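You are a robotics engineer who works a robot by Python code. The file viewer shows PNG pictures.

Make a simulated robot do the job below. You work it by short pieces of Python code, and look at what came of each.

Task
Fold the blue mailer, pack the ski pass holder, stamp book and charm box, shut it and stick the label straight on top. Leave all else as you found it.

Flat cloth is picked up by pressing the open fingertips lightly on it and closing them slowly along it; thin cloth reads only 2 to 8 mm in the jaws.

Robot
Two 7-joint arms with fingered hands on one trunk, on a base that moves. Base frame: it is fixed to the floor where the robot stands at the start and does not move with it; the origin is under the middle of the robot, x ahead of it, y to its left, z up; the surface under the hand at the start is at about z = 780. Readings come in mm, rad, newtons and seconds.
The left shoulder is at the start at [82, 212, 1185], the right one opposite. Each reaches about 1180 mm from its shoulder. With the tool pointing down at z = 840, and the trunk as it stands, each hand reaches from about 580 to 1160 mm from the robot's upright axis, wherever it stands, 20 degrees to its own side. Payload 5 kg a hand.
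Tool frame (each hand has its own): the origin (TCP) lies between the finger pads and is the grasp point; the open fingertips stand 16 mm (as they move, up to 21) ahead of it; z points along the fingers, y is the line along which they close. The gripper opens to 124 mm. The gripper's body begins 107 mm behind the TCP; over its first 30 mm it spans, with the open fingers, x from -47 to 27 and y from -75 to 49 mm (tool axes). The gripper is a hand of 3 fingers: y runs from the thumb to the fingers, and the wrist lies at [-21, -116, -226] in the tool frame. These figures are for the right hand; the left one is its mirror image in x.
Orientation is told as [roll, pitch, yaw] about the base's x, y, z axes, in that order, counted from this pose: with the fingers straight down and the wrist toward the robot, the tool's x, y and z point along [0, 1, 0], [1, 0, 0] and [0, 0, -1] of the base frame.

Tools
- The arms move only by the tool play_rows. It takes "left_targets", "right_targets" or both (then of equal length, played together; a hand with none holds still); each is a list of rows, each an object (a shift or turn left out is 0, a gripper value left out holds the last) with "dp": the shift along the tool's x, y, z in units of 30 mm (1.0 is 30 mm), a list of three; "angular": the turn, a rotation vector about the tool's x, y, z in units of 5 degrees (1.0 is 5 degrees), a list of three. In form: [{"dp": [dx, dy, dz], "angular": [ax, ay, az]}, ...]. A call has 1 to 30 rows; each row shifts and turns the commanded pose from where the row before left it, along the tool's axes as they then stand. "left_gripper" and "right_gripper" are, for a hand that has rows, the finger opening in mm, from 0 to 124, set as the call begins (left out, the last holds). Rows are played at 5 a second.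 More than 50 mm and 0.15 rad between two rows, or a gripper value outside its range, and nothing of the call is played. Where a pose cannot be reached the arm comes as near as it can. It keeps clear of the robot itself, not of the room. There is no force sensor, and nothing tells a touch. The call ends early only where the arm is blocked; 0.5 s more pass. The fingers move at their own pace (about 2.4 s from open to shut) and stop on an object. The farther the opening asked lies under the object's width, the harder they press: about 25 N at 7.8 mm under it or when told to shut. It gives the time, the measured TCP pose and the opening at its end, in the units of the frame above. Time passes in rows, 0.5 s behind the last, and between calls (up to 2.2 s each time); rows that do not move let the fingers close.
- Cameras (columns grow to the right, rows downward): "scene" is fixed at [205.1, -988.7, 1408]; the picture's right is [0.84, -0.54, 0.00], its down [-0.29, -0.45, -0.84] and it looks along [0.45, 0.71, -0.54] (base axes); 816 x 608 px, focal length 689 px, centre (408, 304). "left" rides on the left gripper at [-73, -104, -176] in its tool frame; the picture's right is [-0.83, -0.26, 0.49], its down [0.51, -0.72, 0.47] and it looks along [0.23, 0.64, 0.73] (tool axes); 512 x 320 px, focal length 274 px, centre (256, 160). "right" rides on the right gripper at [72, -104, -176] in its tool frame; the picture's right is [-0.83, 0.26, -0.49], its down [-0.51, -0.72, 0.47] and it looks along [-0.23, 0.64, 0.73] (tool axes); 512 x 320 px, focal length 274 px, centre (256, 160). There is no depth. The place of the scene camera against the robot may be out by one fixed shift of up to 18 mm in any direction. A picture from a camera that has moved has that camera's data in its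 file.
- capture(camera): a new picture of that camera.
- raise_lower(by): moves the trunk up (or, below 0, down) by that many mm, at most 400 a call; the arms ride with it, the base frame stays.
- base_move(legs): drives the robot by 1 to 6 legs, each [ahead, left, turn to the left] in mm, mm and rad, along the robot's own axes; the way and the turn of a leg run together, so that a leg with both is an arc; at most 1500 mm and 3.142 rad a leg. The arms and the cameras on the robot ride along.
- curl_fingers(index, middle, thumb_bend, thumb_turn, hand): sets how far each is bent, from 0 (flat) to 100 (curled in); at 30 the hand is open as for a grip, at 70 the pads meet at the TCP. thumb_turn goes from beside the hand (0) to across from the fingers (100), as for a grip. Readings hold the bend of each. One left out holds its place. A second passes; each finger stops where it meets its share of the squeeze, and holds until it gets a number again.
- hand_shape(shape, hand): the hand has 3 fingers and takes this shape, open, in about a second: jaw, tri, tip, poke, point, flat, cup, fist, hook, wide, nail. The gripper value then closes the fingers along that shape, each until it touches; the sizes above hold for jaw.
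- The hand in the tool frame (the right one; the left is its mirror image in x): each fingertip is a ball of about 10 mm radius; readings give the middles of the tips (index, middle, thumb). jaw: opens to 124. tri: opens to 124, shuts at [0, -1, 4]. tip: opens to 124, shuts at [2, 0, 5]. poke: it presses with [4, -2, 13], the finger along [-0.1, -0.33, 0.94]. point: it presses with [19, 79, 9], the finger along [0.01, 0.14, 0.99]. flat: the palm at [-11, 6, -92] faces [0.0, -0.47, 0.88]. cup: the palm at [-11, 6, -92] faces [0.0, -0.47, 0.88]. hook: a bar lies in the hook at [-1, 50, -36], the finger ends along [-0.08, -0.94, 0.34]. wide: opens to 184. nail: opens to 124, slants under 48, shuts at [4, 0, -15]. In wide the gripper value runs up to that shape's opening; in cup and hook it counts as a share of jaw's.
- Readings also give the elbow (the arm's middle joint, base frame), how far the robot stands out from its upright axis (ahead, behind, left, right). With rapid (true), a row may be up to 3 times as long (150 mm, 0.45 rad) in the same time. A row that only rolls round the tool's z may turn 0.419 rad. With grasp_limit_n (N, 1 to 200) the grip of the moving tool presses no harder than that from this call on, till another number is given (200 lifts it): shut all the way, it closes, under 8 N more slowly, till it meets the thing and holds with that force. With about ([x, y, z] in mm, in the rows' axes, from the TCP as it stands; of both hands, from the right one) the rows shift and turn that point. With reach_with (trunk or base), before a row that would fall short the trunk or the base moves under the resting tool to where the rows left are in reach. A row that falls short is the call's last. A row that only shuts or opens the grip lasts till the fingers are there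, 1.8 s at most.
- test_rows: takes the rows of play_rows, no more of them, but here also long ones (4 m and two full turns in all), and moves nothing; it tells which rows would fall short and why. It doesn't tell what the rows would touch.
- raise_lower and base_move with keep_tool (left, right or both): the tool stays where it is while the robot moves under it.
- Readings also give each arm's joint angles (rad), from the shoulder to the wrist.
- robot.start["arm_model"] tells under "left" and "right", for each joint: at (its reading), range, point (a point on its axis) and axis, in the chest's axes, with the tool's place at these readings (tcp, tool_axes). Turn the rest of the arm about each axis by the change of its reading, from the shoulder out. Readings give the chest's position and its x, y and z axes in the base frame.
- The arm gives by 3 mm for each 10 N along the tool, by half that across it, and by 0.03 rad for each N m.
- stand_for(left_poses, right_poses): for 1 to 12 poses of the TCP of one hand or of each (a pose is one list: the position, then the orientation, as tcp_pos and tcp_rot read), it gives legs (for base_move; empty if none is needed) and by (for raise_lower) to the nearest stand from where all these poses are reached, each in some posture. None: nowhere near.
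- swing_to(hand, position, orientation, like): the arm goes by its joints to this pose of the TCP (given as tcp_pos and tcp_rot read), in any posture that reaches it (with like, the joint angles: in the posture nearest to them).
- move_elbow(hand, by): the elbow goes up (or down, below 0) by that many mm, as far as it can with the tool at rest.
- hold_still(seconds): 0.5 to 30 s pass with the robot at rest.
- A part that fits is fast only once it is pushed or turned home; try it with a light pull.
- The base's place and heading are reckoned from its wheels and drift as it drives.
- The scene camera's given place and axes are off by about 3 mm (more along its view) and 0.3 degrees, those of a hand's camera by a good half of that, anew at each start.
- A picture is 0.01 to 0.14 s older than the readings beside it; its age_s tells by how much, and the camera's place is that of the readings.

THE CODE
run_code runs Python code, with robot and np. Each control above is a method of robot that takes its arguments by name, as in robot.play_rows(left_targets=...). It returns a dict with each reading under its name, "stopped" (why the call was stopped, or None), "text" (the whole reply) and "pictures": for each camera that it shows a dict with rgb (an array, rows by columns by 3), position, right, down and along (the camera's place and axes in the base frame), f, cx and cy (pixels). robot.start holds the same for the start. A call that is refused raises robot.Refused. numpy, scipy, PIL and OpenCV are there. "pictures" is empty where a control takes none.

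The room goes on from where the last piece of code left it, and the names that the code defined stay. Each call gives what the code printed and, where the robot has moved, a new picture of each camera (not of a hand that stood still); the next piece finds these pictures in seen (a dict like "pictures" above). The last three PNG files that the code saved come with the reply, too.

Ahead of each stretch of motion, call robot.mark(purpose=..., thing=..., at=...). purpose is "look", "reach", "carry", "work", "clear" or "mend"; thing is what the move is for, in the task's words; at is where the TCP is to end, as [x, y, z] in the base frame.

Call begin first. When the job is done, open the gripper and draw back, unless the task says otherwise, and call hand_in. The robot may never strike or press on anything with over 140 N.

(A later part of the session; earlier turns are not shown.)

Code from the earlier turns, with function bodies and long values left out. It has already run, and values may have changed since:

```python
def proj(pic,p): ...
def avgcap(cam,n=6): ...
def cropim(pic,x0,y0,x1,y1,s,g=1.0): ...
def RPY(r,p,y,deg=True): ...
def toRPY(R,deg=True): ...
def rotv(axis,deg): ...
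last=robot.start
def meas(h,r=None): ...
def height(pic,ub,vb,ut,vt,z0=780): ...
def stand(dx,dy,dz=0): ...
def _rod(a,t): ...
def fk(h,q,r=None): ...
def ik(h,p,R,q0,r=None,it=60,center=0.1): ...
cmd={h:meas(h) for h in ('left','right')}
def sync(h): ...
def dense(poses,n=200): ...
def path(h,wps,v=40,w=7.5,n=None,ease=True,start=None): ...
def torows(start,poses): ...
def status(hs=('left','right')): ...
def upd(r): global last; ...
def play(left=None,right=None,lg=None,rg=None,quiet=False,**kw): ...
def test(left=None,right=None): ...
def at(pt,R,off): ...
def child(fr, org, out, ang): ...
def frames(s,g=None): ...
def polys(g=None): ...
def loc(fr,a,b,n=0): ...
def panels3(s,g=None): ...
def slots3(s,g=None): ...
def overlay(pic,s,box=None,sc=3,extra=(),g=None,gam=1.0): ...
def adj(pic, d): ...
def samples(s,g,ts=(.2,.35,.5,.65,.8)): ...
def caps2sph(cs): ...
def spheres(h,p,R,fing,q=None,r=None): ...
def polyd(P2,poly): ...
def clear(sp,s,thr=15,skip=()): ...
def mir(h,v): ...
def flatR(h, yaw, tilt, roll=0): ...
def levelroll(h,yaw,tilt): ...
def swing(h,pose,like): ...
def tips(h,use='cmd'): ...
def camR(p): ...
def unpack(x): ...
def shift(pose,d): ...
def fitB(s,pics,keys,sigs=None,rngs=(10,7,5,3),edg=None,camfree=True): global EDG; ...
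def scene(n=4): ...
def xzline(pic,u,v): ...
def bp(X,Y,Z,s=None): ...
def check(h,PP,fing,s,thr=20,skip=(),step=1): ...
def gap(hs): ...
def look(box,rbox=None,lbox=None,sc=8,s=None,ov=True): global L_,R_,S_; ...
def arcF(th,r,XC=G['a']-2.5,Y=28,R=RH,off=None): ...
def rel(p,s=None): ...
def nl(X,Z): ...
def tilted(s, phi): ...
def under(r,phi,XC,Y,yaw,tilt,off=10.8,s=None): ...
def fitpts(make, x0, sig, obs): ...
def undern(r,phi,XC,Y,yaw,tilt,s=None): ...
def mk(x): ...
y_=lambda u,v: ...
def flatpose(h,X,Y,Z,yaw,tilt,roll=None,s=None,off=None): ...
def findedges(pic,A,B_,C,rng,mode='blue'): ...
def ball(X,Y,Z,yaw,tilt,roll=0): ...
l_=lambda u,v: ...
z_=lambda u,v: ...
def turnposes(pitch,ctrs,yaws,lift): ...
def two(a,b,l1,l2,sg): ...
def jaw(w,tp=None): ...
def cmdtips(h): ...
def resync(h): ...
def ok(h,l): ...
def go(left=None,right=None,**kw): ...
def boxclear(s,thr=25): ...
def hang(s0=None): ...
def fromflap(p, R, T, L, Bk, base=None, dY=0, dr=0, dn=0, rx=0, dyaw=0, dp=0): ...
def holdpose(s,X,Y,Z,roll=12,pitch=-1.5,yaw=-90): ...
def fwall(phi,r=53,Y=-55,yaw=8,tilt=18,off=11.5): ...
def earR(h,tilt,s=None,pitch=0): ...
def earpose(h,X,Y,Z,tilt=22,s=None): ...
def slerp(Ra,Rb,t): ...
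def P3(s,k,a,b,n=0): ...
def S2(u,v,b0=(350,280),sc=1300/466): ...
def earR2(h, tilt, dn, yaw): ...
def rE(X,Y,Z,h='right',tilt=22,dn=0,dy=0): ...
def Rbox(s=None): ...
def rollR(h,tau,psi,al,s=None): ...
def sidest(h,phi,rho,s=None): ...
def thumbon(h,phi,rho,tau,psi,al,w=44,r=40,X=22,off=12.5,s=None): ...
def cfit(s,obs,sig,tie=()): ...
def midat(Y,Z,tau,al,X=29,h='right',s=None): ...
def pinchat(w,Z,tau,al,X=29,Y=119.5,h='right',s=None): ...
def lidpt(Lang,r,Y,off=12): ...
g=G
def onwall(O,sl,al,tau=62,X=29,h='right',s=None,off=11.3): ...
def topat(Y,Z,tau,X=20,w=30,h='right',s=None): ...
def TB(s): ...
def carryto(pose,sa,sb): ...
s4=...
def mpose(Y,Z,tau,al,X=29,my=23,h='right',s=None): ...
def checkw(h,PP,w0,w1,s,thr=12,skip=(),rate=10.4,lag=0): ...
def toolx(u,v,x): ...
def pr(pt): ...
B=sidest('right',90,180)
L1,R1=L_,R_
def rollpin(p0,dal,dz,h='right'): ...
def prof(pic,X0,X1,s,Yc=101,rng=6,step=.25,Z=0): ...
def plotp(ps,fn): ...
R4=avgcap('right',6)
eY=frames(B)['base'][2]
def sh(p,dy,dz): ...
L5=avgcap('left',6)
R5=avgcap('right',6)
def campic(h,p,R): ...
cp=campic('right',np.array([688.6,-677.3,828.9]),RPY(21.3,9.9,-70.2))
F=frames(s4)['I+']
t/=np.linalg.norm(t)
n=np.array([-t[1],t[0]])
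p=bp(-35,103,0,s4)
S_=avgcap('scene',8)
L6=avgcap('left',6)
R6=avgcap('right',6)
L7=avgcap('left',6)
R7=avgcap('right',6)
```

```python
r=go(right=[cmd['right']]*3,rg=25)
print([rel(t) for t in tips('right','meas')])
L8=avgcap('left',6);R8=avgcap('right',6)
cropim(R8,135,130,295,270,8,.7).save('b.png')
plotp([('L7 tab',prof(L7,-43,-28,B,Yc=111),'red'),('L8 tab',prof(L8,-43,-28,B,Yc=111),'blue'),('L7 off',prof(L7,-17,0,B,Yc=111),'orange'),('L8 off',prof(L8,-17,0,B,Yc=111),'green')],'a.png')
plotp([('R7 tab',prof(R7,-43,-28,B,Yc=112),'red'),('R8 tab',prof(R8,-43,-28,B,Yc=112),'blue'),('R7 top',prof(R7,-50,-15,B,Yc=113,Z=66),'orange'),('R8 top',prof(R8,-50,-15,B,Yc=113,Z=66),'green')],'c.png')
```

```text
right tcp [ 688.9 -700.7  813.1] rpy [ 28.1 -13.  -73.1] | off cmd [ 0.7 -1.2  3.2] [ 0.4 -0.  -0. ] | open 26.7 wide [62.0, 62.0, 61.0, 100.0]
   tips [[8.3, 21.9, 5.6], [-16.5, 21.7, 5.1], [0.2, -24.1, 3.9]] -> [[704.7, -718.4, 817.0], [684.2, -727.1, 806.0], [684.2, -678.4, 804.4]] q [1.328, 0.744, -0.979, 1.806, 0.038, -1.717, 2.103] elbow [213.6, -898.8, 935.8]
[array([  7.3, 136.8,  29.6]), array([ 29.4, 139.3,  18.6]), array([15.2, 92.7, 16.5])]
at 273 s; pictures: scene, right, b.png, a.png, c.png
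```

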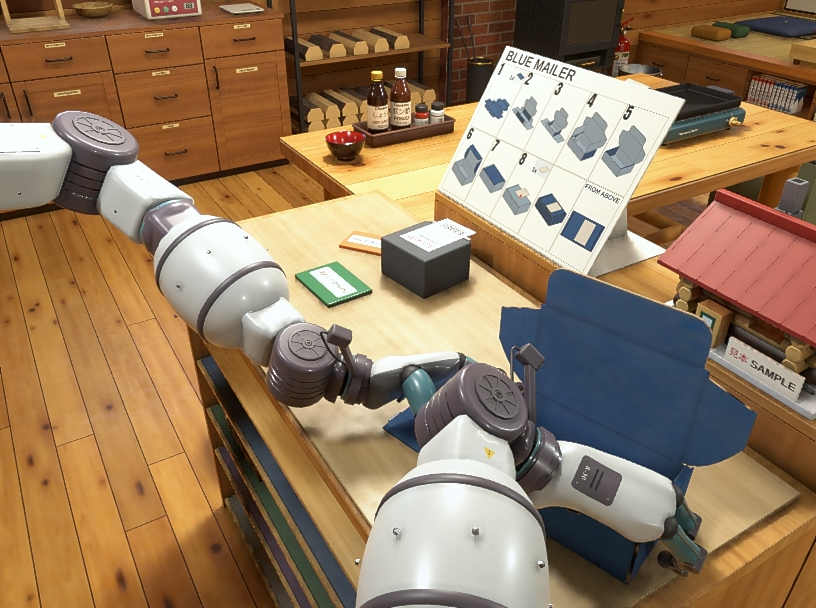

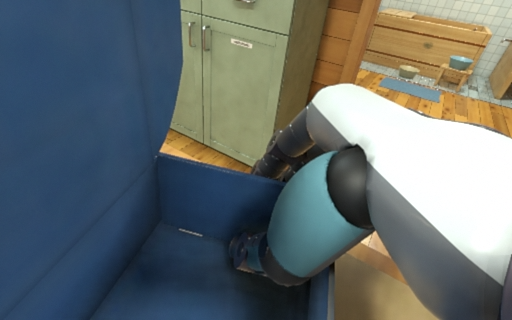

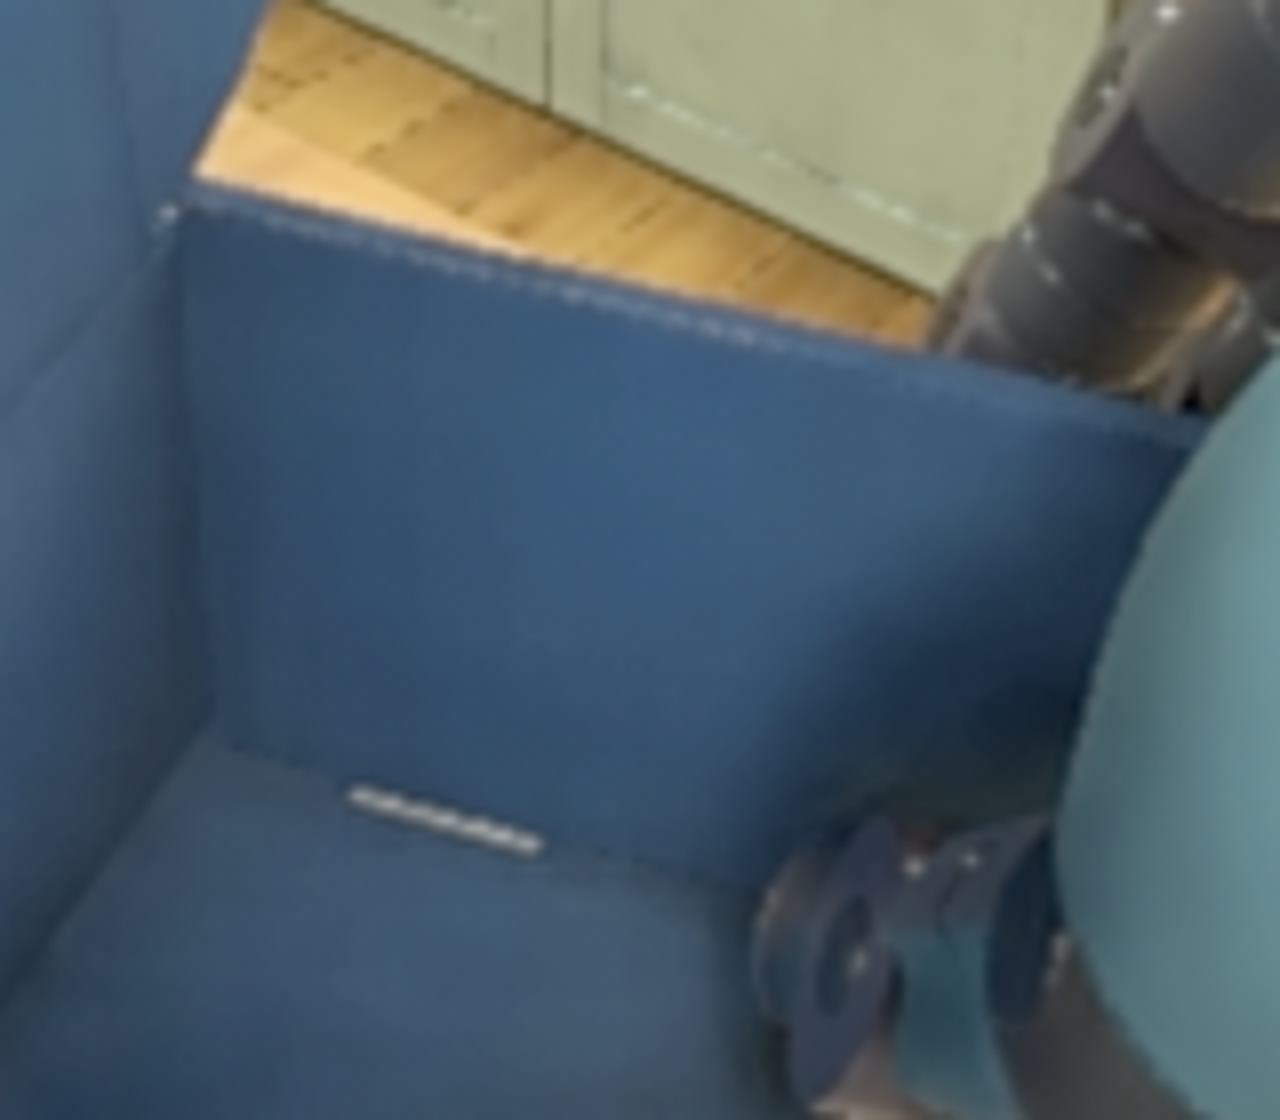

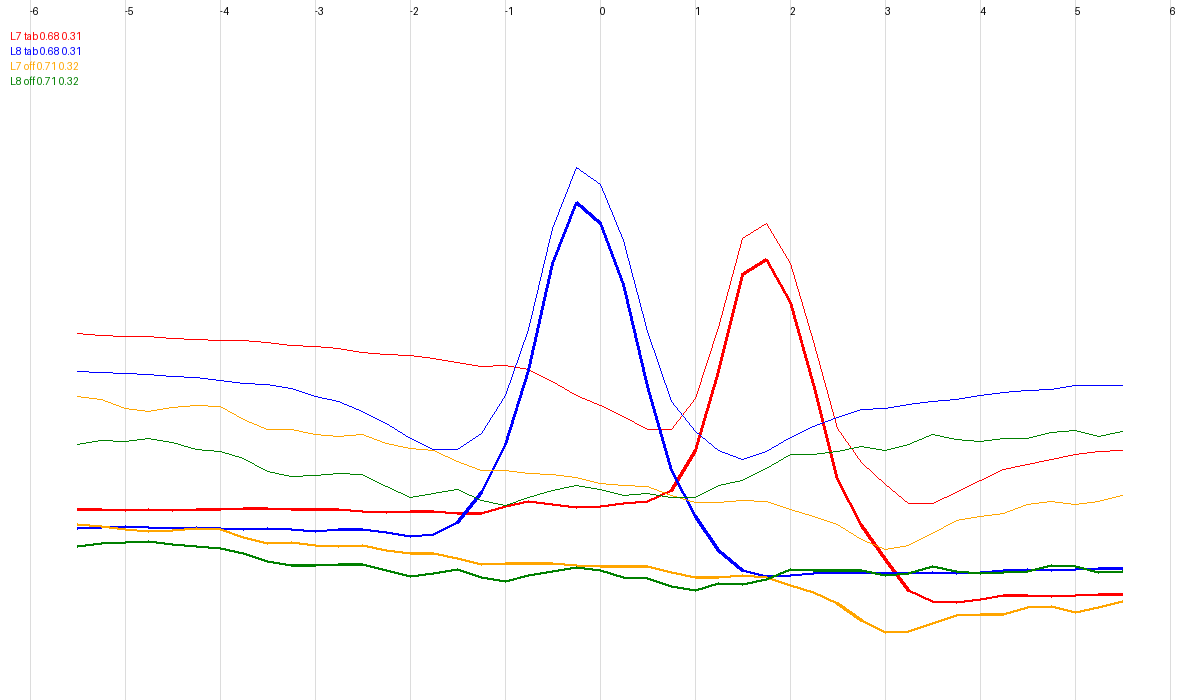

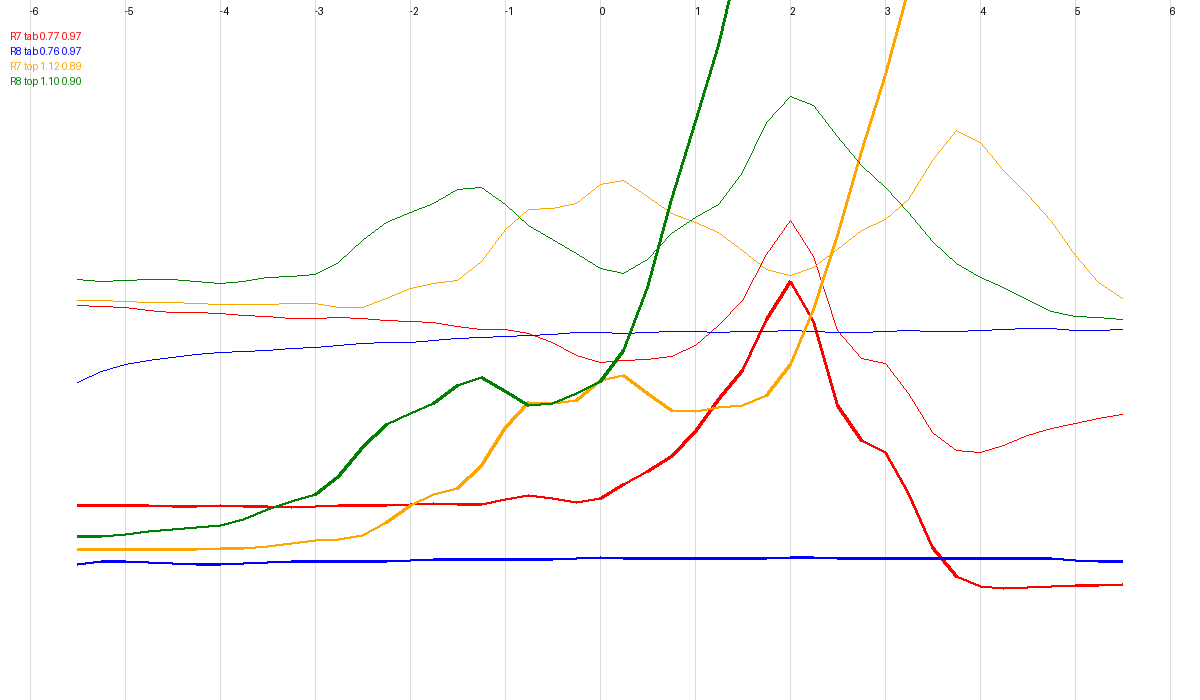

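```python
S_=scene()
s0=dict(B,z=789.5,rx=0,F=91,B=90,L=0);s0['x']+=eY[0]*8;s0['y']+=eY[1]*8
s5,ps=fitB(s0,[S_,L8,R8],['x','y','yaw','F','B','L','O-'],sigs={'x':4,'y':4,'yaw':2,'F':2,'B':2,'L':3,'O-':3},rngs=(6,4,3))
overlay(S_,s5,(350,230,816,608),2.8).save('a.png');overlay(L8,s5,(200,60,512,320),4).save('c.png')
print([rel(t,s5) for t in tips('right','meas')],[rel(t,s5) for t in tips('left','meas')])
print(robot.start['arm_model']['left']['range'])
```

```text
fit [79, 45, 15] rms 0.41 {'x': 665.3, 'y': -598.9, 'yaw': -163.4, 'F': 92.6, 'B': 86.0, 'L': 4.7, 'O-': 4.7}
[array([ -3.5, 125.8,  27.5]), array([ 18.6, 128.3,  16.5]), array([ 4.6, 81.6, 14.9])] [array([ -82.7, -104.4,   36.1]), array([ -84.7, -114. ,   13.8]), array([  68.8, -110.1,   27.6])]
[[-1.15192, 2.96706], [-0.40143, 2.56563], [-2.56563, 2.56563], [0.03491, 2.51327], [-2.86234, 2.86234], [-2.00713, 2.00713], [-3.00197, 3.00197]]
at 273 s; pictures: a.png, c.png
```

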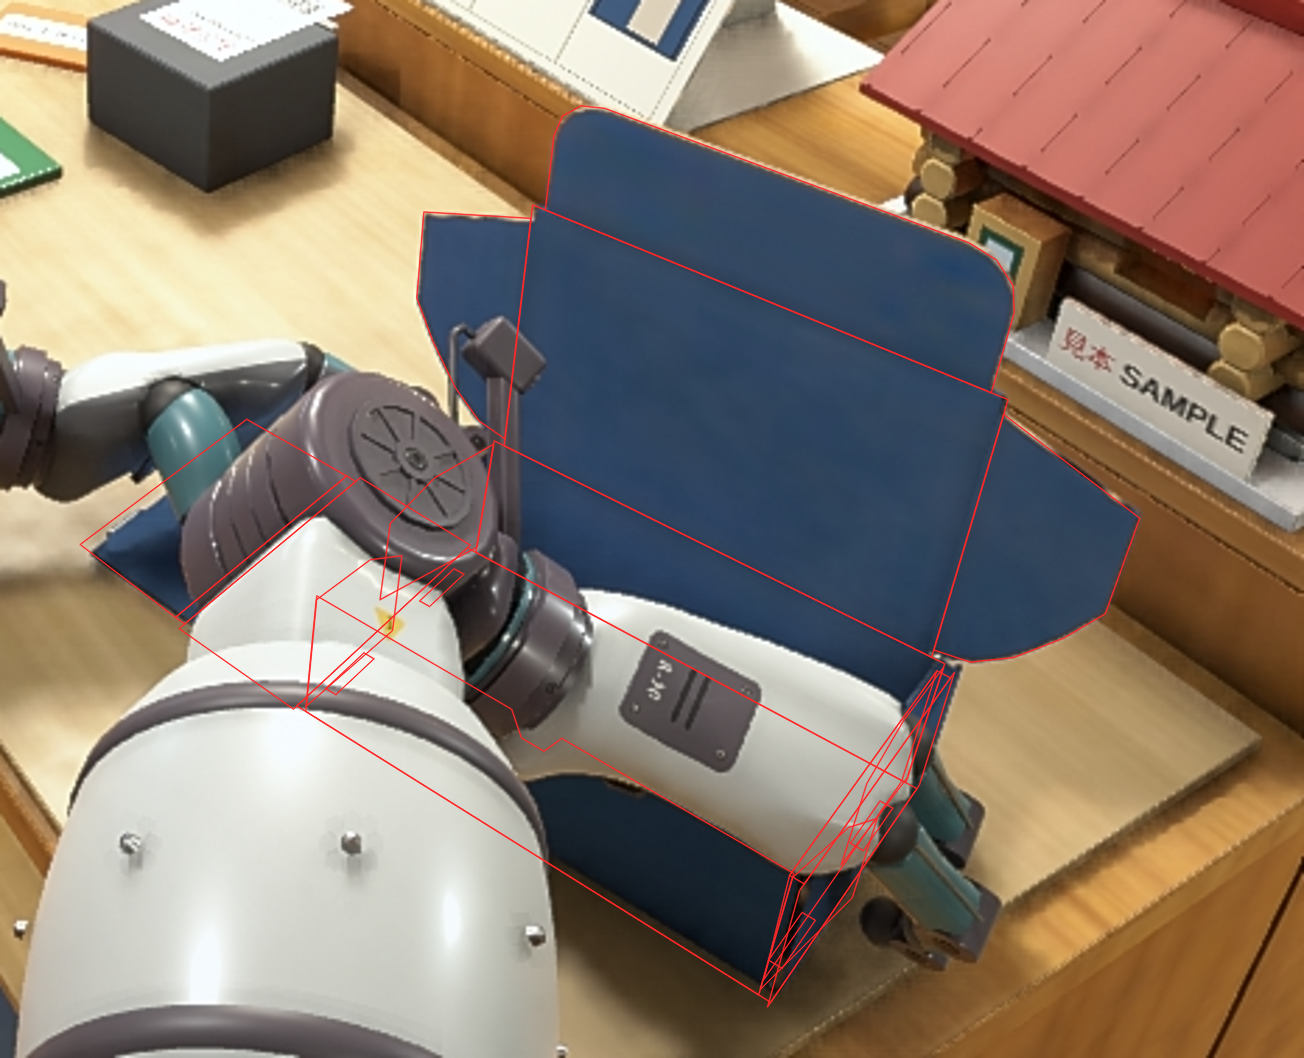

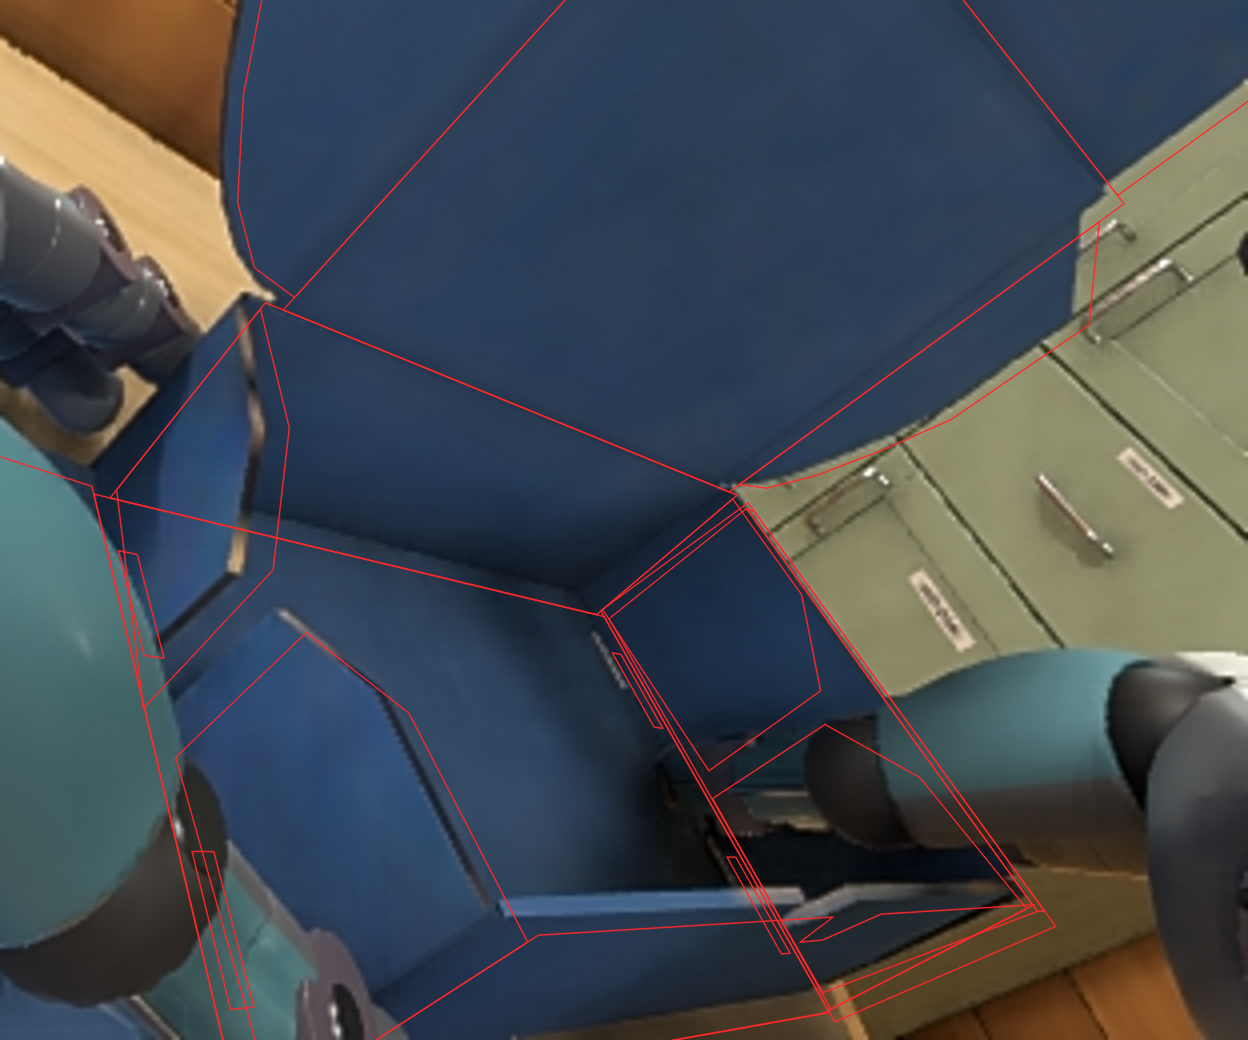

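```python
obs=[(L8,(200,60),4,[('B',g['hb'],g['bw'],722,490),('B',g['hb'],-g['bw'],240,303),('BE-',g['el'],g['e3'],235,572),('FE-',g['el'],g['e3'],280,612),('F',g['hf'],-g['bw'],502,908),('F',g['hf'],g['bw'],1018,890),('F',g['hf'],-11,803,895),('L',g['ld'],g['lw'],1105,188)]),
(S_,(350,230),2.8,[('I-',g['hi'],g['si1'],92,553),('W-',g['wl'],g['w2'],424,213),('W+',g['wl'],g['w2'],1139,518),('O+',0,g['so'],771,1000)])]
s5=cfit(dict(s0,z=789),obs,{'x':20,'y':20,'z':1,'yaw':10,'F':5,'B':5,'L':10,'O-':10,'FE-':20,'BE-':20})
print([rel(t,s5) for t in tips('right','meas')],[rel(t,s5) for t in tips('left','meas')])
B=dict(s5);YB=B['yaw']+180
overlay(R8,B,(100,100,400,320),4).save('b.png')
POKE=[('index',(16,42,-72),(11,22,-33),13,12),('index',(11,22,-33),(5,1,4),12,9.5),('middle',(-15.5,44,-72),(-15.5,38,-25),13,12),('middle',(-15.5,38,-25),(-15,5,-38),12,11),('thumb',(8,-38,-108),(5,-50,-60),20,16),('thumb',(5,-50,-60),(0,-20,-40),14,12)]
def rpin(tau,al,X,Z=24,w=10,h='right',s=None,Yc=106): return at(bp(X,Yc*(1 if h=='right' else -1),Z,s),rollR(h,tau,0,al,s),(0,0,3))
qR=np.array(last['right_joint angles'])
for tau,al,X in ((56,6,10),(52,6,4),(60,6,14),(56,0,10)):
    p=rpin(tau,al,X);q,e=ik('right',*p,qR,center=0);print(tau,al,X,q,round(e,1),clear(spheres('right',*p,jaw(8),q),B,14,skip=('O+','I+','R+','FE+','BE+')))
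pR=rpin(56,6,10);qr,_=ik('right',*pR,qR,center=0);spR=spheres('right',*pR,jaw(8),qr)
qL=np.array(last['left_joint angles'])
def pokeat(X,Y,Z,roll,pitch,yaw,h='left',s=None): return at(bp(X,Y,Z,s),RPY(roll,pitch,yaw+(s or B)['yaw']+180),mir(h,np.array([4,-2,13.])))
for yaw in (-90,-75,-60):
  for pitch in (-20,-30):
    for roll in (5,15):
        p=pokeat(-22,103.5,68,roll,pitch,yaw);q,e=ik('left',*p,qL,it=150);sp=spheres('left',*p,POKE,q)
        print(yaw,pitch,roll,q,round(e,1),gap([sp,spR]),clear(sp,dict(B,B=85),20,skip=('O+','I+','R+','FE+','BE+')))
```

```text
{'x': 670.6, 'y': -595.7, 'z': 786.9, 'yaw': -163.4, 'F': 92.2, 'B': 89.3, 'L': 1.0, 'O-': 1.6, 'FE-': 90.0, 'BE-': 79.0} err [0.8 2.6 0.1 0.2 0.4 2.2 0.5 3.1 2.  0.5 0.9 0.4]
[array([  2.4, 127.4,  30.1]), array([ 24.5, 129.8,  19.1]), array([10.6, 83.1, 17.5])] [array([ -76.7, -102.9,   38.7]), array([ -78.7, -112.6,   16.4]), array([  74.8, -108.5,   30.2])]
56 6 10 [ 1.2  0.8 -0.8  1.8  0.3 -1.5  2.2] 0.0 {('middle', 'base'): 6.0, ('thumb', 'F'): 9.8, ('middle', 'mat'): 1.6, ('middle', 'table'): 9.4}
52 6 4 [ 1.2  0.8 -0.8  1.8  0.3 -1.5  2.2] 0.0 {('middle', 'base'): 5.3, ('thumb', 'F'): 10.3, ('middle', 'mat'): 0.8, ('middle', 'table'): 8.6}
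60 6 14 [ 1.3  0.8 -0.8  1.8  0.3 -1.6  2.1] 0.0 {('middle', 'base'): 6.7, ('thumb', 'F'): 10.4, ('middle', 'mat'): 2.5, ('middle', 'table'): 10.3}
56 0 10 [ 1.3  0.8 -0.9  1.8  0.2 -1.6  2.2] 0.0 {('middle', 'base'): 7.8, ('thumb', 'F'): 8.9, ('middle', 'mat'): 3.0, ('thumb', 'mat'): 13.1, ('middle', 'table'): 10.8}
-90 -20 5 [ 1.7  0.1 -1.1  1.1  1.4 -0.8 -0.5] 0.0 (20.0, 'wrist', 'cam') {('wrist', 'L'): 5.8, ('wrist', 'T'): -7.2}
-90 -20 15 [ 1.7  0.1 -1.2  1.2  1.1 -0.7 -0.3] 0.0 (-6.5, 'wrist', 'cam') {}
-90 -30 5 [ 1.6  0.1 -1.1  1.2  1.4 -0.6 -0.7] 0.0 (31.3, 'index', 'index') {('wrist', 'L'): -2.9, ('wrist', 'T'): -5.1, ('wrist', 'W-'): -0.5}
-90 -30 15 [ 2.2  0.1 -2.1  1.3  2.1  0.1 -0.5] 0.0 (18.1, 'wrist', 'cam') {}
-75 -20 5 [ 2.4 -0.1 -2.5  1.3  2.3  0.1 -0.1] 0.0 (-24.8, 'cam', 'wrist') {('middle', 'W+'): 19.1}
-75 -20 15 [ 2.5 -0.2 -2.5  1.3  2.8  0.3 -0.5] 69.4 (-49.0, 'cam', 'wrist') {}
-75 -30 5 [ 2.3  0.  -2.3  1.3  2.5  0.3 -0.5] 0.0 (-4.5, 'cam', 'wrist') {}
-75 -30 15 [ 2.4 -0.1 -2.4  1.4  2.8  0.5 -0.8] 10.3 (-18.5, 'cam', 'wrist') {}
-60 -20 5 [ 2.6 -0.3 -2.5  1.4  2.8  0.3 -0.2] 172.0 (-73.0, 'cam', 'wrist') {('middle', 'W+'): 14.9}
-60 -20 15 [ 1.3 -0.2 -0.7  1.4  2.8  1.1 -3. ] 121.5 (-70.2, 'cam', 'wrist') {}
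-60 -30 5 [ 2.5 -0.2 -2.5  1.4  2.8  0.5 -0.5] 65.4 (-46.9, 'cam', 'wrist') {('middle', 'W+'): 19.8}
-60 -30 15 [ 1.4 -0.  -1.   1.5  2.8  0.9 -2.7] 139.4 (-46.5, 'wrist', 'wrist') {}
at 273 s; pictures: b.png
```

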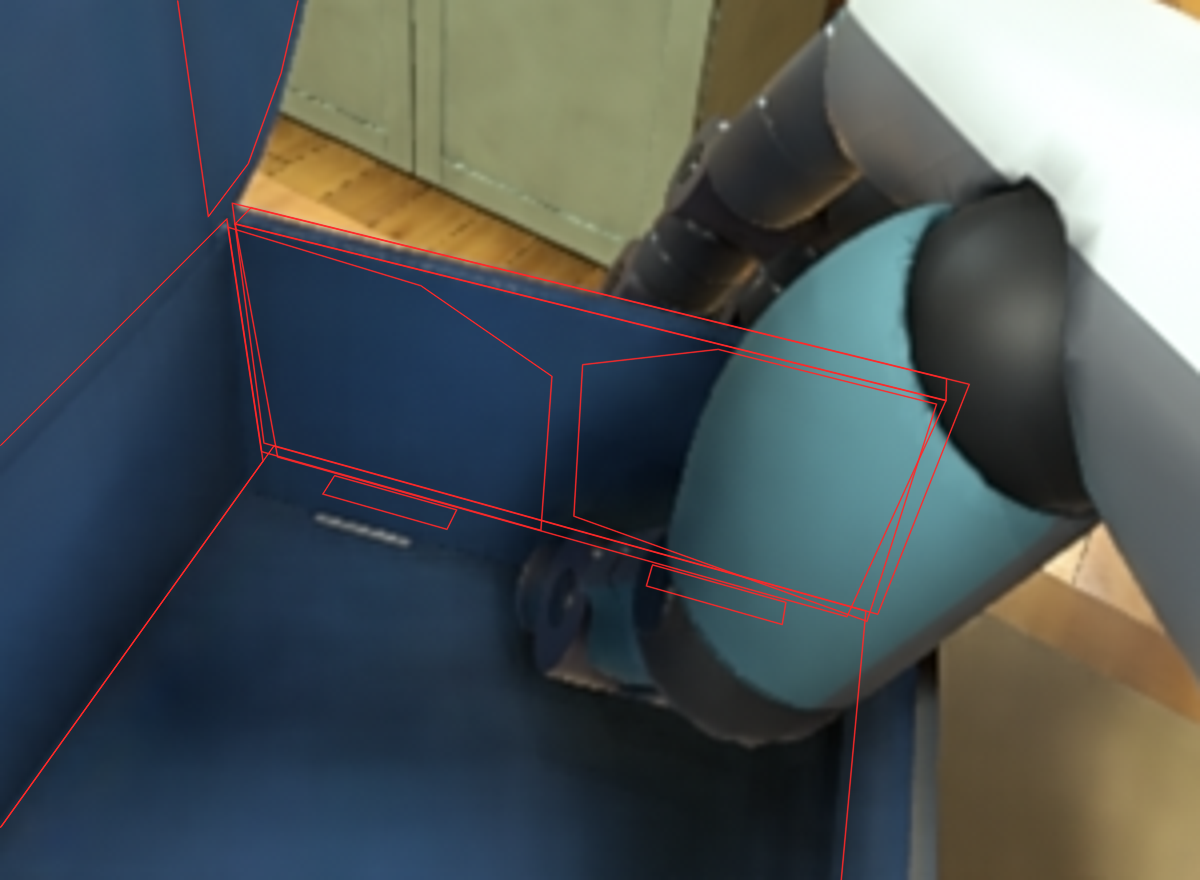

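```python
B['z']=788.5
pR=rpin(55,7,9,Z=27,Yc=106)
robot.mark(purpose='mend',thing='blue mailer right inner wall',at=[float(v) for v in pR[0]])
PP=path('right',[pR],n=6)
r=go(right=PP+[pR],rg=8,grasp_limit_n=14);status(['left'])
print([rel(t) for t in tips('right','meas')])
look((350,230,816,608),rbox=(100,100,400,320),lbox=(200,60,512,320))
```

```text
right tcp [ 691.9 -699.5  817.1] rpy [ 34.9   7.2 -73.3] | off cmd [ 1.2  1.1 -0.8] [0.1 0.1 0.1] | open 14.0 wide [71.0, 69.0, 65.0, 100.0]
   tips [[7.8, 9.8, 2.8], [-15.4, 12.4, 4.8], [-0.9, -14.3, 1.5]] -> [[702.4, -706.8, 818.0], [685.5, -712.6, 802.9], [687.9, -685.7, 817.2]] q [1.239, 0.796, -0.785, 1.827, 0.311, -1.529, 2.196] elbow [179.9, -923.4, 932.8]
left tcp [ 643.1 -489.9  816. ] rpy [-68.2  -0.1  16.9] | off cmd [ 0.9  2.2 -2.7] [-0.2 -0.1  0.2] | open 132.8 wide [30.0, 28.0, 38.0, 97.0]
   tips [[-8.5, 74.8, 1.8], [14.8, 76.4, 1.8], [-0.8, -77.3, 0.0]] -> [[716.1, -472.8, 823.3], [715.1, -464.0, 801.7], [569.2, -512.7, 816.7]] q [1.808, 0.606, -1.85, 1.799, 2.798, 0.667, -0.021] elbow [327.9, 68.0, 1054.6]
[array([  1.2, 115.5,  29.5]), array([ 19.1, 116.3,  14.4]), array([ 9.2, 91.1, 28.7])]
at 275 s; pictures: scene, right, a.png, b.png, c.png
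```

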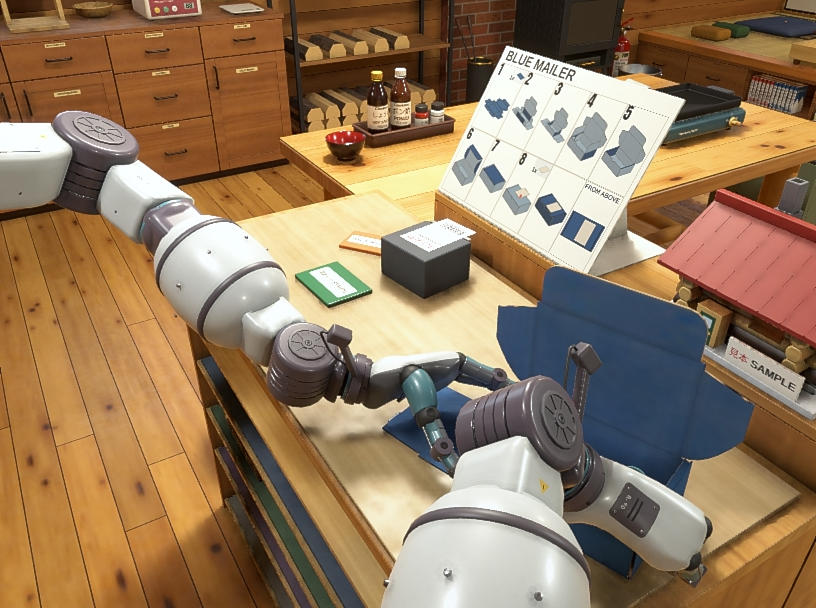

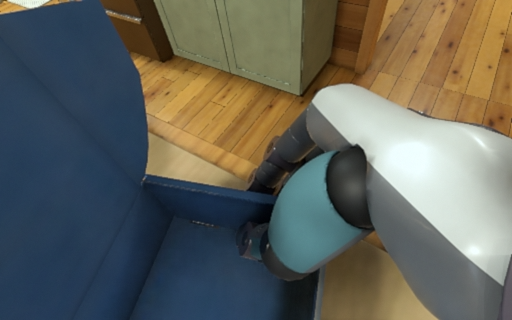

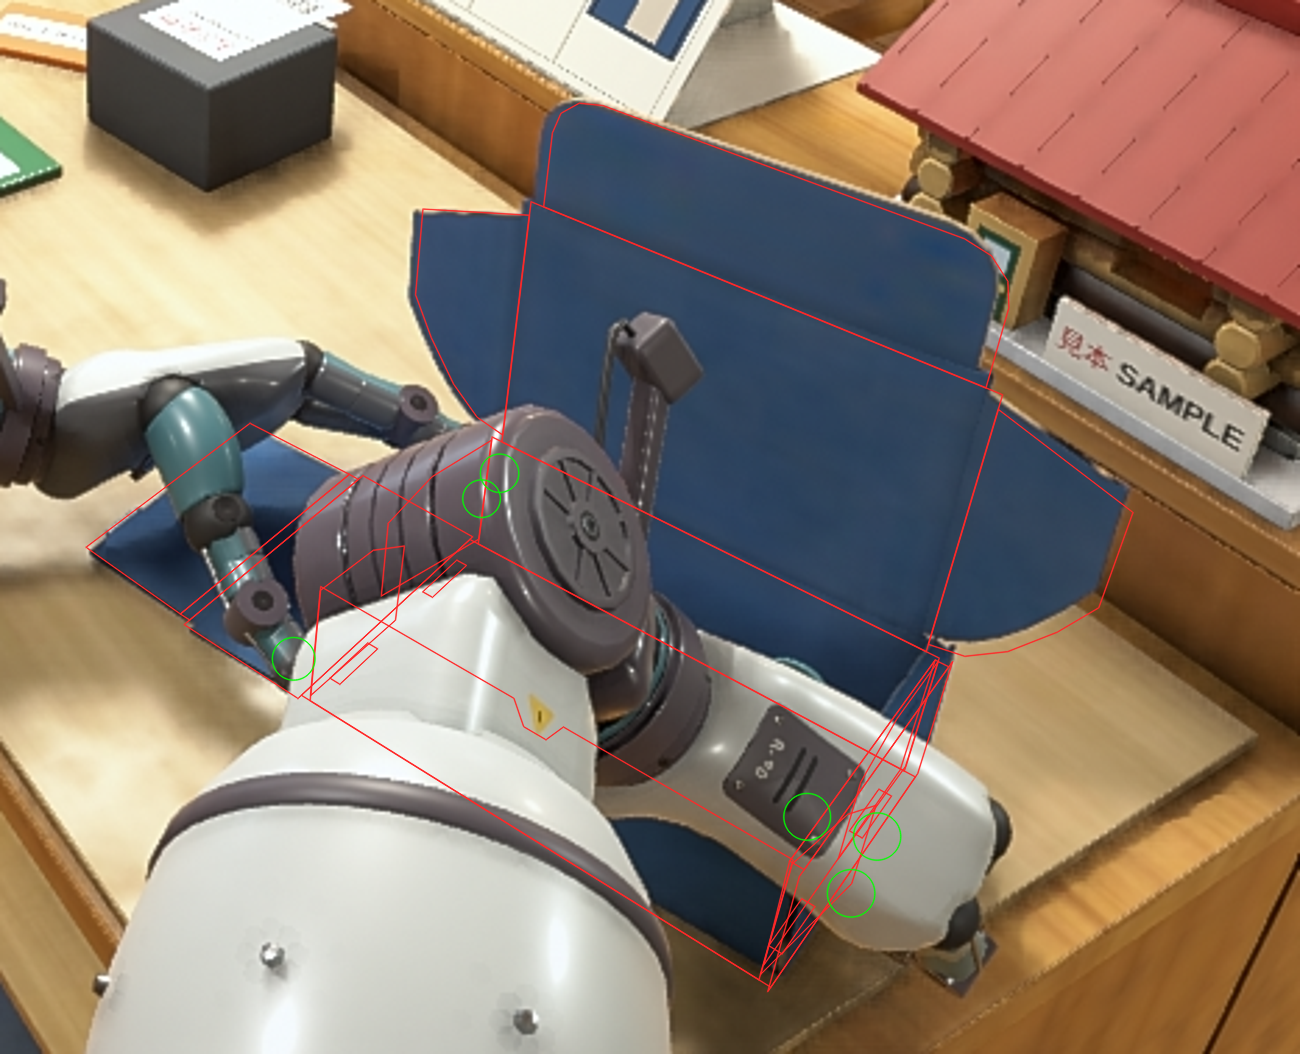

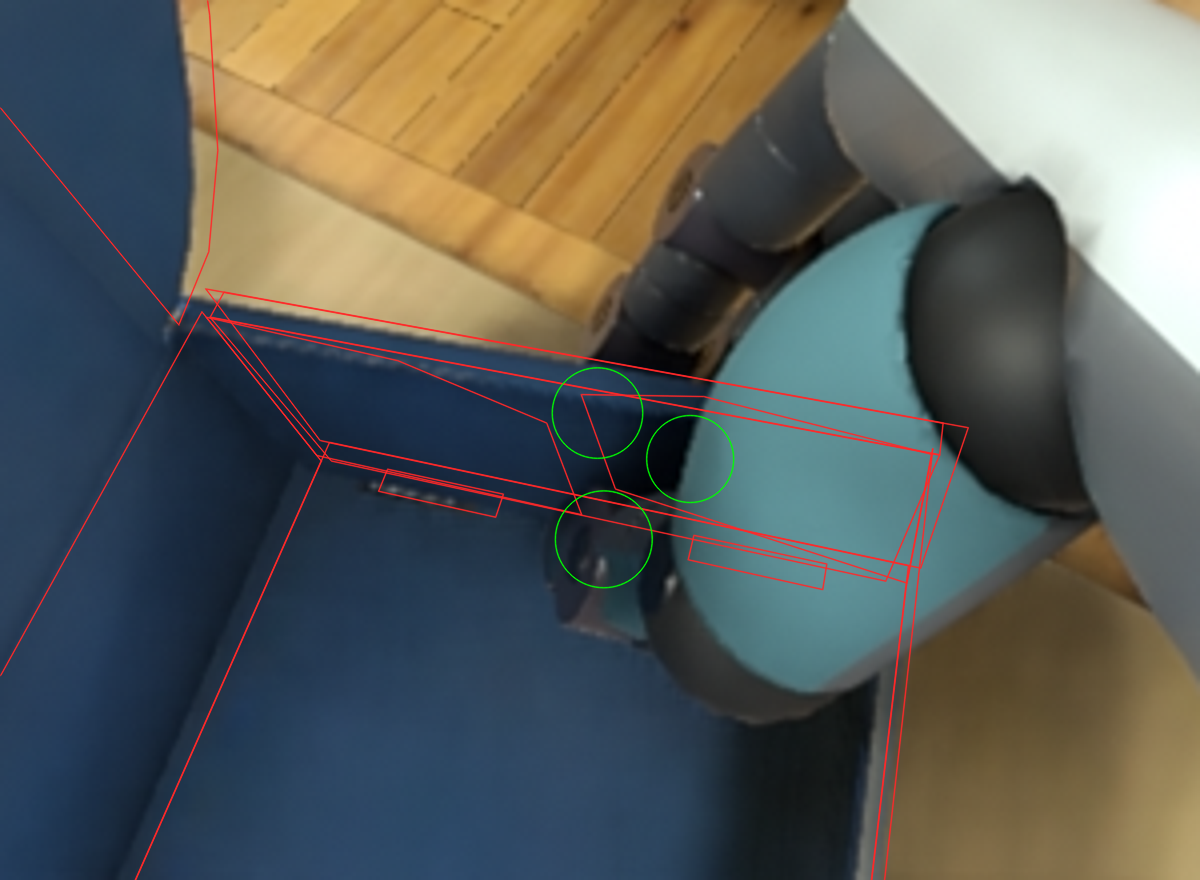

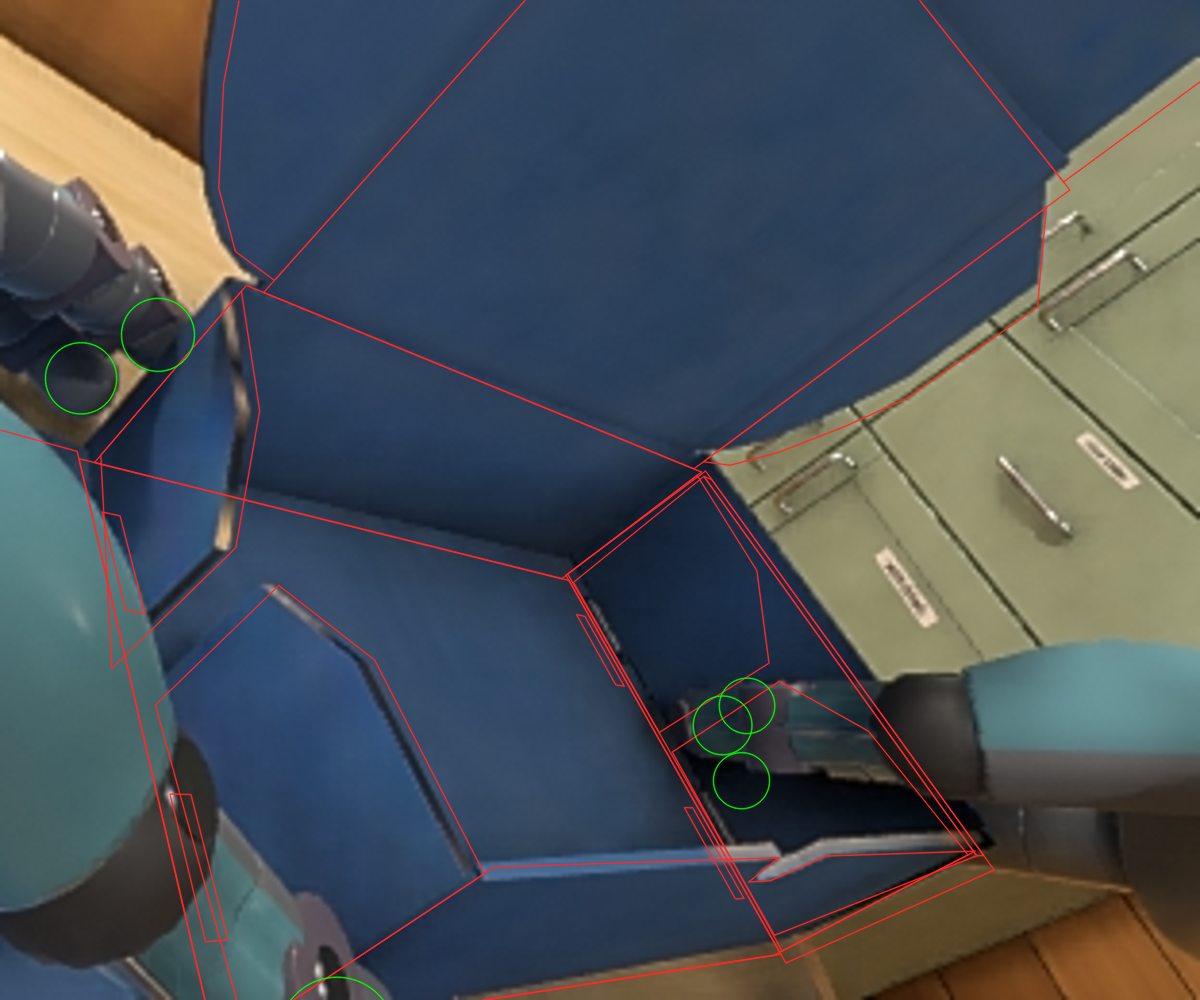

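```python
Bc=dict(B);Bc['x']+=3;Bc['y']+=2;Bc['z']=791;Bc['rx']=1.3
def pressat(X,Y,Z,roll,pitch,yaw,w=14,h='left',s=None): return at(bp(X,Y,Z,s),RPY(roll,pitch,yaw+(s or B)['yaw']+180),mir(h,np.array([8.5,w/2+10,4.5])))
qr=np.array(last['right_joint angles']);spR=spheres('right',*meas('right'),jaw(8),qr);qL=np.array(last['left_joint angles'])
for yaw in (-95,-90,-85):
  for pitch in (-28,-35):
    for roll in (10,14):
        p=pressat(-22,103,78,roll,pitch,yaw,s=Bc);q,e=ik('left',*p,qL,it=150);sp=spheres('left',*p,jaw(14),q)
        print(yaw,pitch,roll,q,round(e,1),gap([sp,spR]),clear(sp,dict(Bc,B=86),25,skip=('O+','I+','R+','FE+','BE+')))
```

```text
-95 -28 10 [ 1.6  0.1 -1.   1.2  1.4 -0.7 -0.7] 0.0 (36.3, 'index', 'index') {('middle', 'B'): 19.7, ('wrist', 'L'): -6.3, ('middle', 'L'): 15.5, ('palm', 'L'): 22.1, ('wrist', 'T'): -10.4, ('middle', 'W+'): 15.1, ('wrist', 'W-'): -1.9}
-95 -28 14 [ 1.6  0.1 -1.1  1.2  1.3 -0.6 -0.7] 0.0 (35.8, 'index', 'thumb') {('middle', 'B'): 20.8, ('wrist', 'L'): 5.8, ('middle', 'L'): 15.7, ('wrist', 'T'): 4.3, ('middle', 'W+'): 15.5, ('wrist', 'W-'): 10.1}
-95 -35 10 [ 1.5  0.1 -1.   1.2  1.5 -0.6 -0.9] 0.0 (36.3, 'index', 'index') {('middle', 'B'): 19.6, ('wrist', 'L'): -8.5, ('middle', 'L'): 15.4, ('palm', 'L'): 20.5, ('wrist', 'T'): -5.1, ('middle', 'W+'): 15.1, ('wrist', 'W-'): -15.8, ('forearm', 'W-'): 21.9}
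-95 -35 14 [ 1.5  0.1 -1.   1.2  1.4 -0.5 -0.8] 0.0 (35.5, 'index', 'thumb') {('middle', 'B'): 20.6, ('wrist', 'L'): 3.7, ('middle', 'L'): 15.6, ('wrist', 'T'): 8.1, ('middle', 'W+'): 15.4, ('wrist', 'W-'): -1.3}
-90 -28 10 [ 1.6  0.1 -1.1  1.2  1.3 -0.6 -0.5] 0.0 (36.3, 'index', 'index') {('middle', 'B'): 19.8, ('wrist', 'L'): 7.7, ('middle', 'L'): 15.3, ('wrist', 'T'): 7.3, ('middle', 'W+'): 15.2, ('wrist', 'W-'): 13.5}
-90 -28 14 [ 2.2  0.1 -2.1  1.3  1.9  0.1 -0.3] 0.0 (35.1, 'index', 'thumb') {('middle', 'B'): 21.0, ('wrist', 'L'): 19.8, ('middle', 'L'): 15.7, ('wrist', 'T'): 19.9, ('middle', 'W+'): 15.6}
-90 -35 10 [ 1.5  0.2 -1.1  1.2  1.4 -0.5 -0.7] 0.0 (36.0, 'index', 'thumb') {('middle', 'B'): 19.7, ('wrist', 'L'): 6.6, ('middle', 'L'): 15.3, ('wrist', 'T'): 11.0, ('middle', 'W+'): 15.2, ('wrist', 'W-'): 3.7}
-90 -35 14 [ 2.   0.2 -1.9  1.3  1.9  0.1 -0.5] 0.0 (34.7, 'index', 'thumb') {('middle', 'B'): 20.8, ('wrist', 'L'): 18.8, ('middle', 'L'): 15.6, ('wrist', 'T'): 22.7, ('middle', 'W+'): 15.6, ('wrist', 'W-'): 18.8}
-85 -28 10 [ 2.2  0.1 -2.2  1.3  2.1  0.1 -0.4] 0.0 (33.5, 'cam', 'wrist') {('middle', 'B'): 20.0, ('wrist', 'L'): 21.7, ('middle', 'L'): 15.5, ('wrist', 'T'): 21.7, ('middle', 'W+'): 15.5}
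-85 -28 14 [ 2.3  0.1 -2.3  1.3  2.4  0.2 -0.6] 0.0 (26.4, 'cam', 'wrist') {('middle', 'B'): 21.2, ('middle', 'L'): 15.9, ('middle', 'W+'): 15.9}
-85 -35 10 [ 2.1  0.2 -2.   1.3  2.1  0.1 -0.5] 0.0 (35.2, 'index', 'thumb') {('middle', 'B'): 19.9, ('wrist', 'L'): 21.7, ('middle', 'L'): 15.5, ('middle', 'W+'): 15.5, ('wrist', 'W-'): 23.7}
-85 -35 14 [ 2.2  0.2 -2.1  1.4  2.4  0.2 -0.8] 0.0 (33.8, 'index', 'thumb') {('middle', 'B'): 21.1, ('middle', 'L'): 16.0, ('middle', 'W+'): 16.0}
at 275 s; pictures: none, as the robot has not moved
```

```python
eX,eY=frames(B)['base'][1:3]
pT=pressat(-22,103,92,13,-32,-85,s=Bc)
c=cmd['left'];W1=(c[0]-eY*66+[0,0,8],c[1])
PA=path('left',[W1],v=16,ease=False)
W2=(bp(32,-185,85),slerp(c[1],pT[1],.25));W3=(bp(25,-110,125),slerp(c[1],pT[1],.62));W4=(bp(-2,10,125),slerp(c[1],pT[1],.95))
PB=path('left',[W2,W3,W4,pT],v=26,w=7,start=W1);print(len(PA),len(PB))
Bo=dict(Bc,B=85,F=85)
def checkw2(h,PP,w0,w1,s,other=None,thr=12,skip=(),rate=10.4,lag=0,q=None):
    q=np.array(last[h+'_joint angles']) if q is None else q
    for i,(p,R) in enumerate(PP):
        q,e=ik(h,p,R,q,center=0.02,it=25);w=w0+np.sign(w1-w0)*min(abs(w1-w0),rate*max(0,i+1+lag))
        sp=spheres(h,p,R,jaw(w),q);d=clear(sp,s,thr,skip);gp=gap([sp,other]) if other else (99,)
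        if d or e>1 or gp[0]<25:print(i,p,round(w),round(e,1),d,gp if gp[0]<25 else '')
    return q
q=checkw2('left',PA,135,158,Bo,spR,thr=6);print(q)
q=checkw2('left',PB,158,14,Bo,spR,q=q,thr=15);print(q)
test(left=PA+PB)
```

```text
5 18
0 [ 638.4 -479.5  820.3] 145 0.0 {('index', 'B'): 3.8, ('index', 'BE-'): 4.1} 
[ 1.9  0.7 -2.   1.9  2.7  0.6  0.1]
12 [ 659.3 -579.7  913.5] 23 0.0 {} (14.6, 'palm', 'cam')
13 [ 673.1 -601.3  913.5] 14 0.0 {} (-1.1, 'palm', 'cam')
14 [ 687.7 -621.9  909.9] 14 0.0 {} (1.5, 'palm', 'cam')
15 [ 702.4 -640.4  899.7] 14 0.0 {} (11.9, 'palm', 'cam')
16 [ 717.  -657.4  887.3] 14 0.0 {} (24.9, 'palm', 'cam')
[ 2.2  0.1 -2.2  1.4  2.3  0.2 -0.6]
left 23 every row is in reach
left fingertips at the last pose, as now bent (base frame): [[740.0, -728.0, 918.0], [761.0, -717.0, 923.0], [700.0, -603.0, 841.0]]
at 275 s; pictures: scene
```

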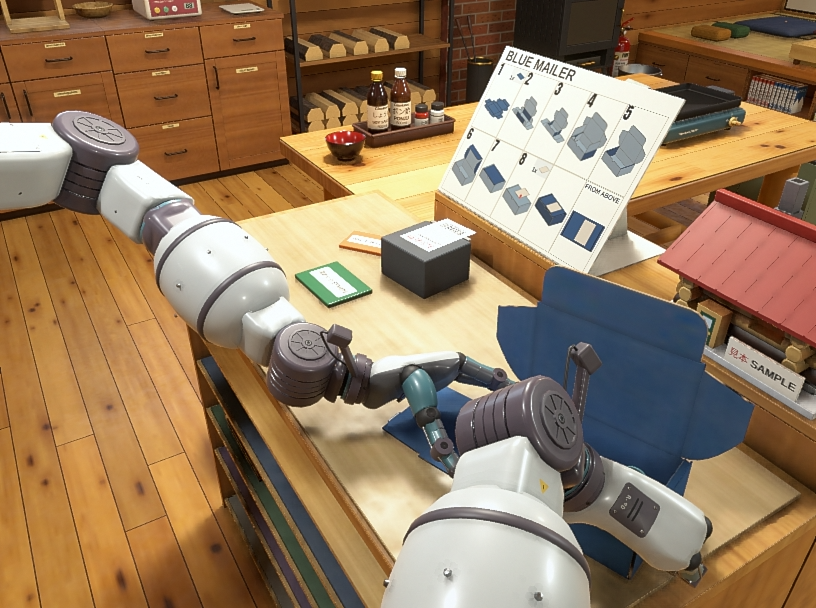

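```python
W2=(bp(28,-185,85),slerp(c[1],pT[1],.28));W3=(bp(10,-125,108),slerp(c[1],pT[1],.68));W4=(bp(-26,-20,97),slerp(c[1],pT[1],1.0))
PB=path('left',[W2,W3,W4,pT],v=26,w=7,start=W1);print(len(PB),rel(pT[0]))
q=checkw2('left',PA,135,158,Bo,spR,thr=0)
q=checkw2('left',PB,158,14,Bo,spR,q=q,thr=18);print(q)
```

```text
20 [-31.1  81.5  93.1]
17 [ 713.9 -630.6  882.5] 14 0.0 {('middle', 'L'): 17.9} 
18 [ 720.9 -654.2  881.9] 14 0.0 {('middle', 'L'): 17.9} 
19 [ 723.7 -664.9  881.6] 14 0.0 {('index', 'R+'): 16.4, ('index', 'I+'): 18.0} 
[ 2.2  0.1 -2.2  1.4  2.3  0.2 -0.6]
at 275 s; pictures: none, as the robot has not moved
```

```python
robot.mark(purpose='reach',thing='blue mailer right wall top',at=[float(v) for v in pT[0]])
r=go(left=PA,lg=158,quiet=True)
r=go(left=PB[:12],lg=14)
look((350,230,816,608),rbox=(100,100,400,320),lbox=(0,0,512,320),s=Bo)
```

```text
left tcp [ 645.7 -503.1  894.9] rpy [ -8.7 -36.3 -46.1] | off cmd [ 2.  -0.4  0.7] [-0.3 -0.  -0.1] | open 16.1 wide [67.0, 66.0, 64.0, 100.0]
   tips [[-8.3, 15.3, 5.6], [15.7, 15.5, 5.2], [0.8, -20.4, 3.0]] -> [[649.5, -520.1, 900.5], [668.1, -505.1, 898.0], [635.8, -492.3, 880.3]] q [2.241, 0.539, -2.142, 1.784, 2.487, 0.347, -0.668] elbow [359.5, 42.2, 1221.7]
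at 280 s; pictures: scene, right, left, a.png, b.png, c.png
```

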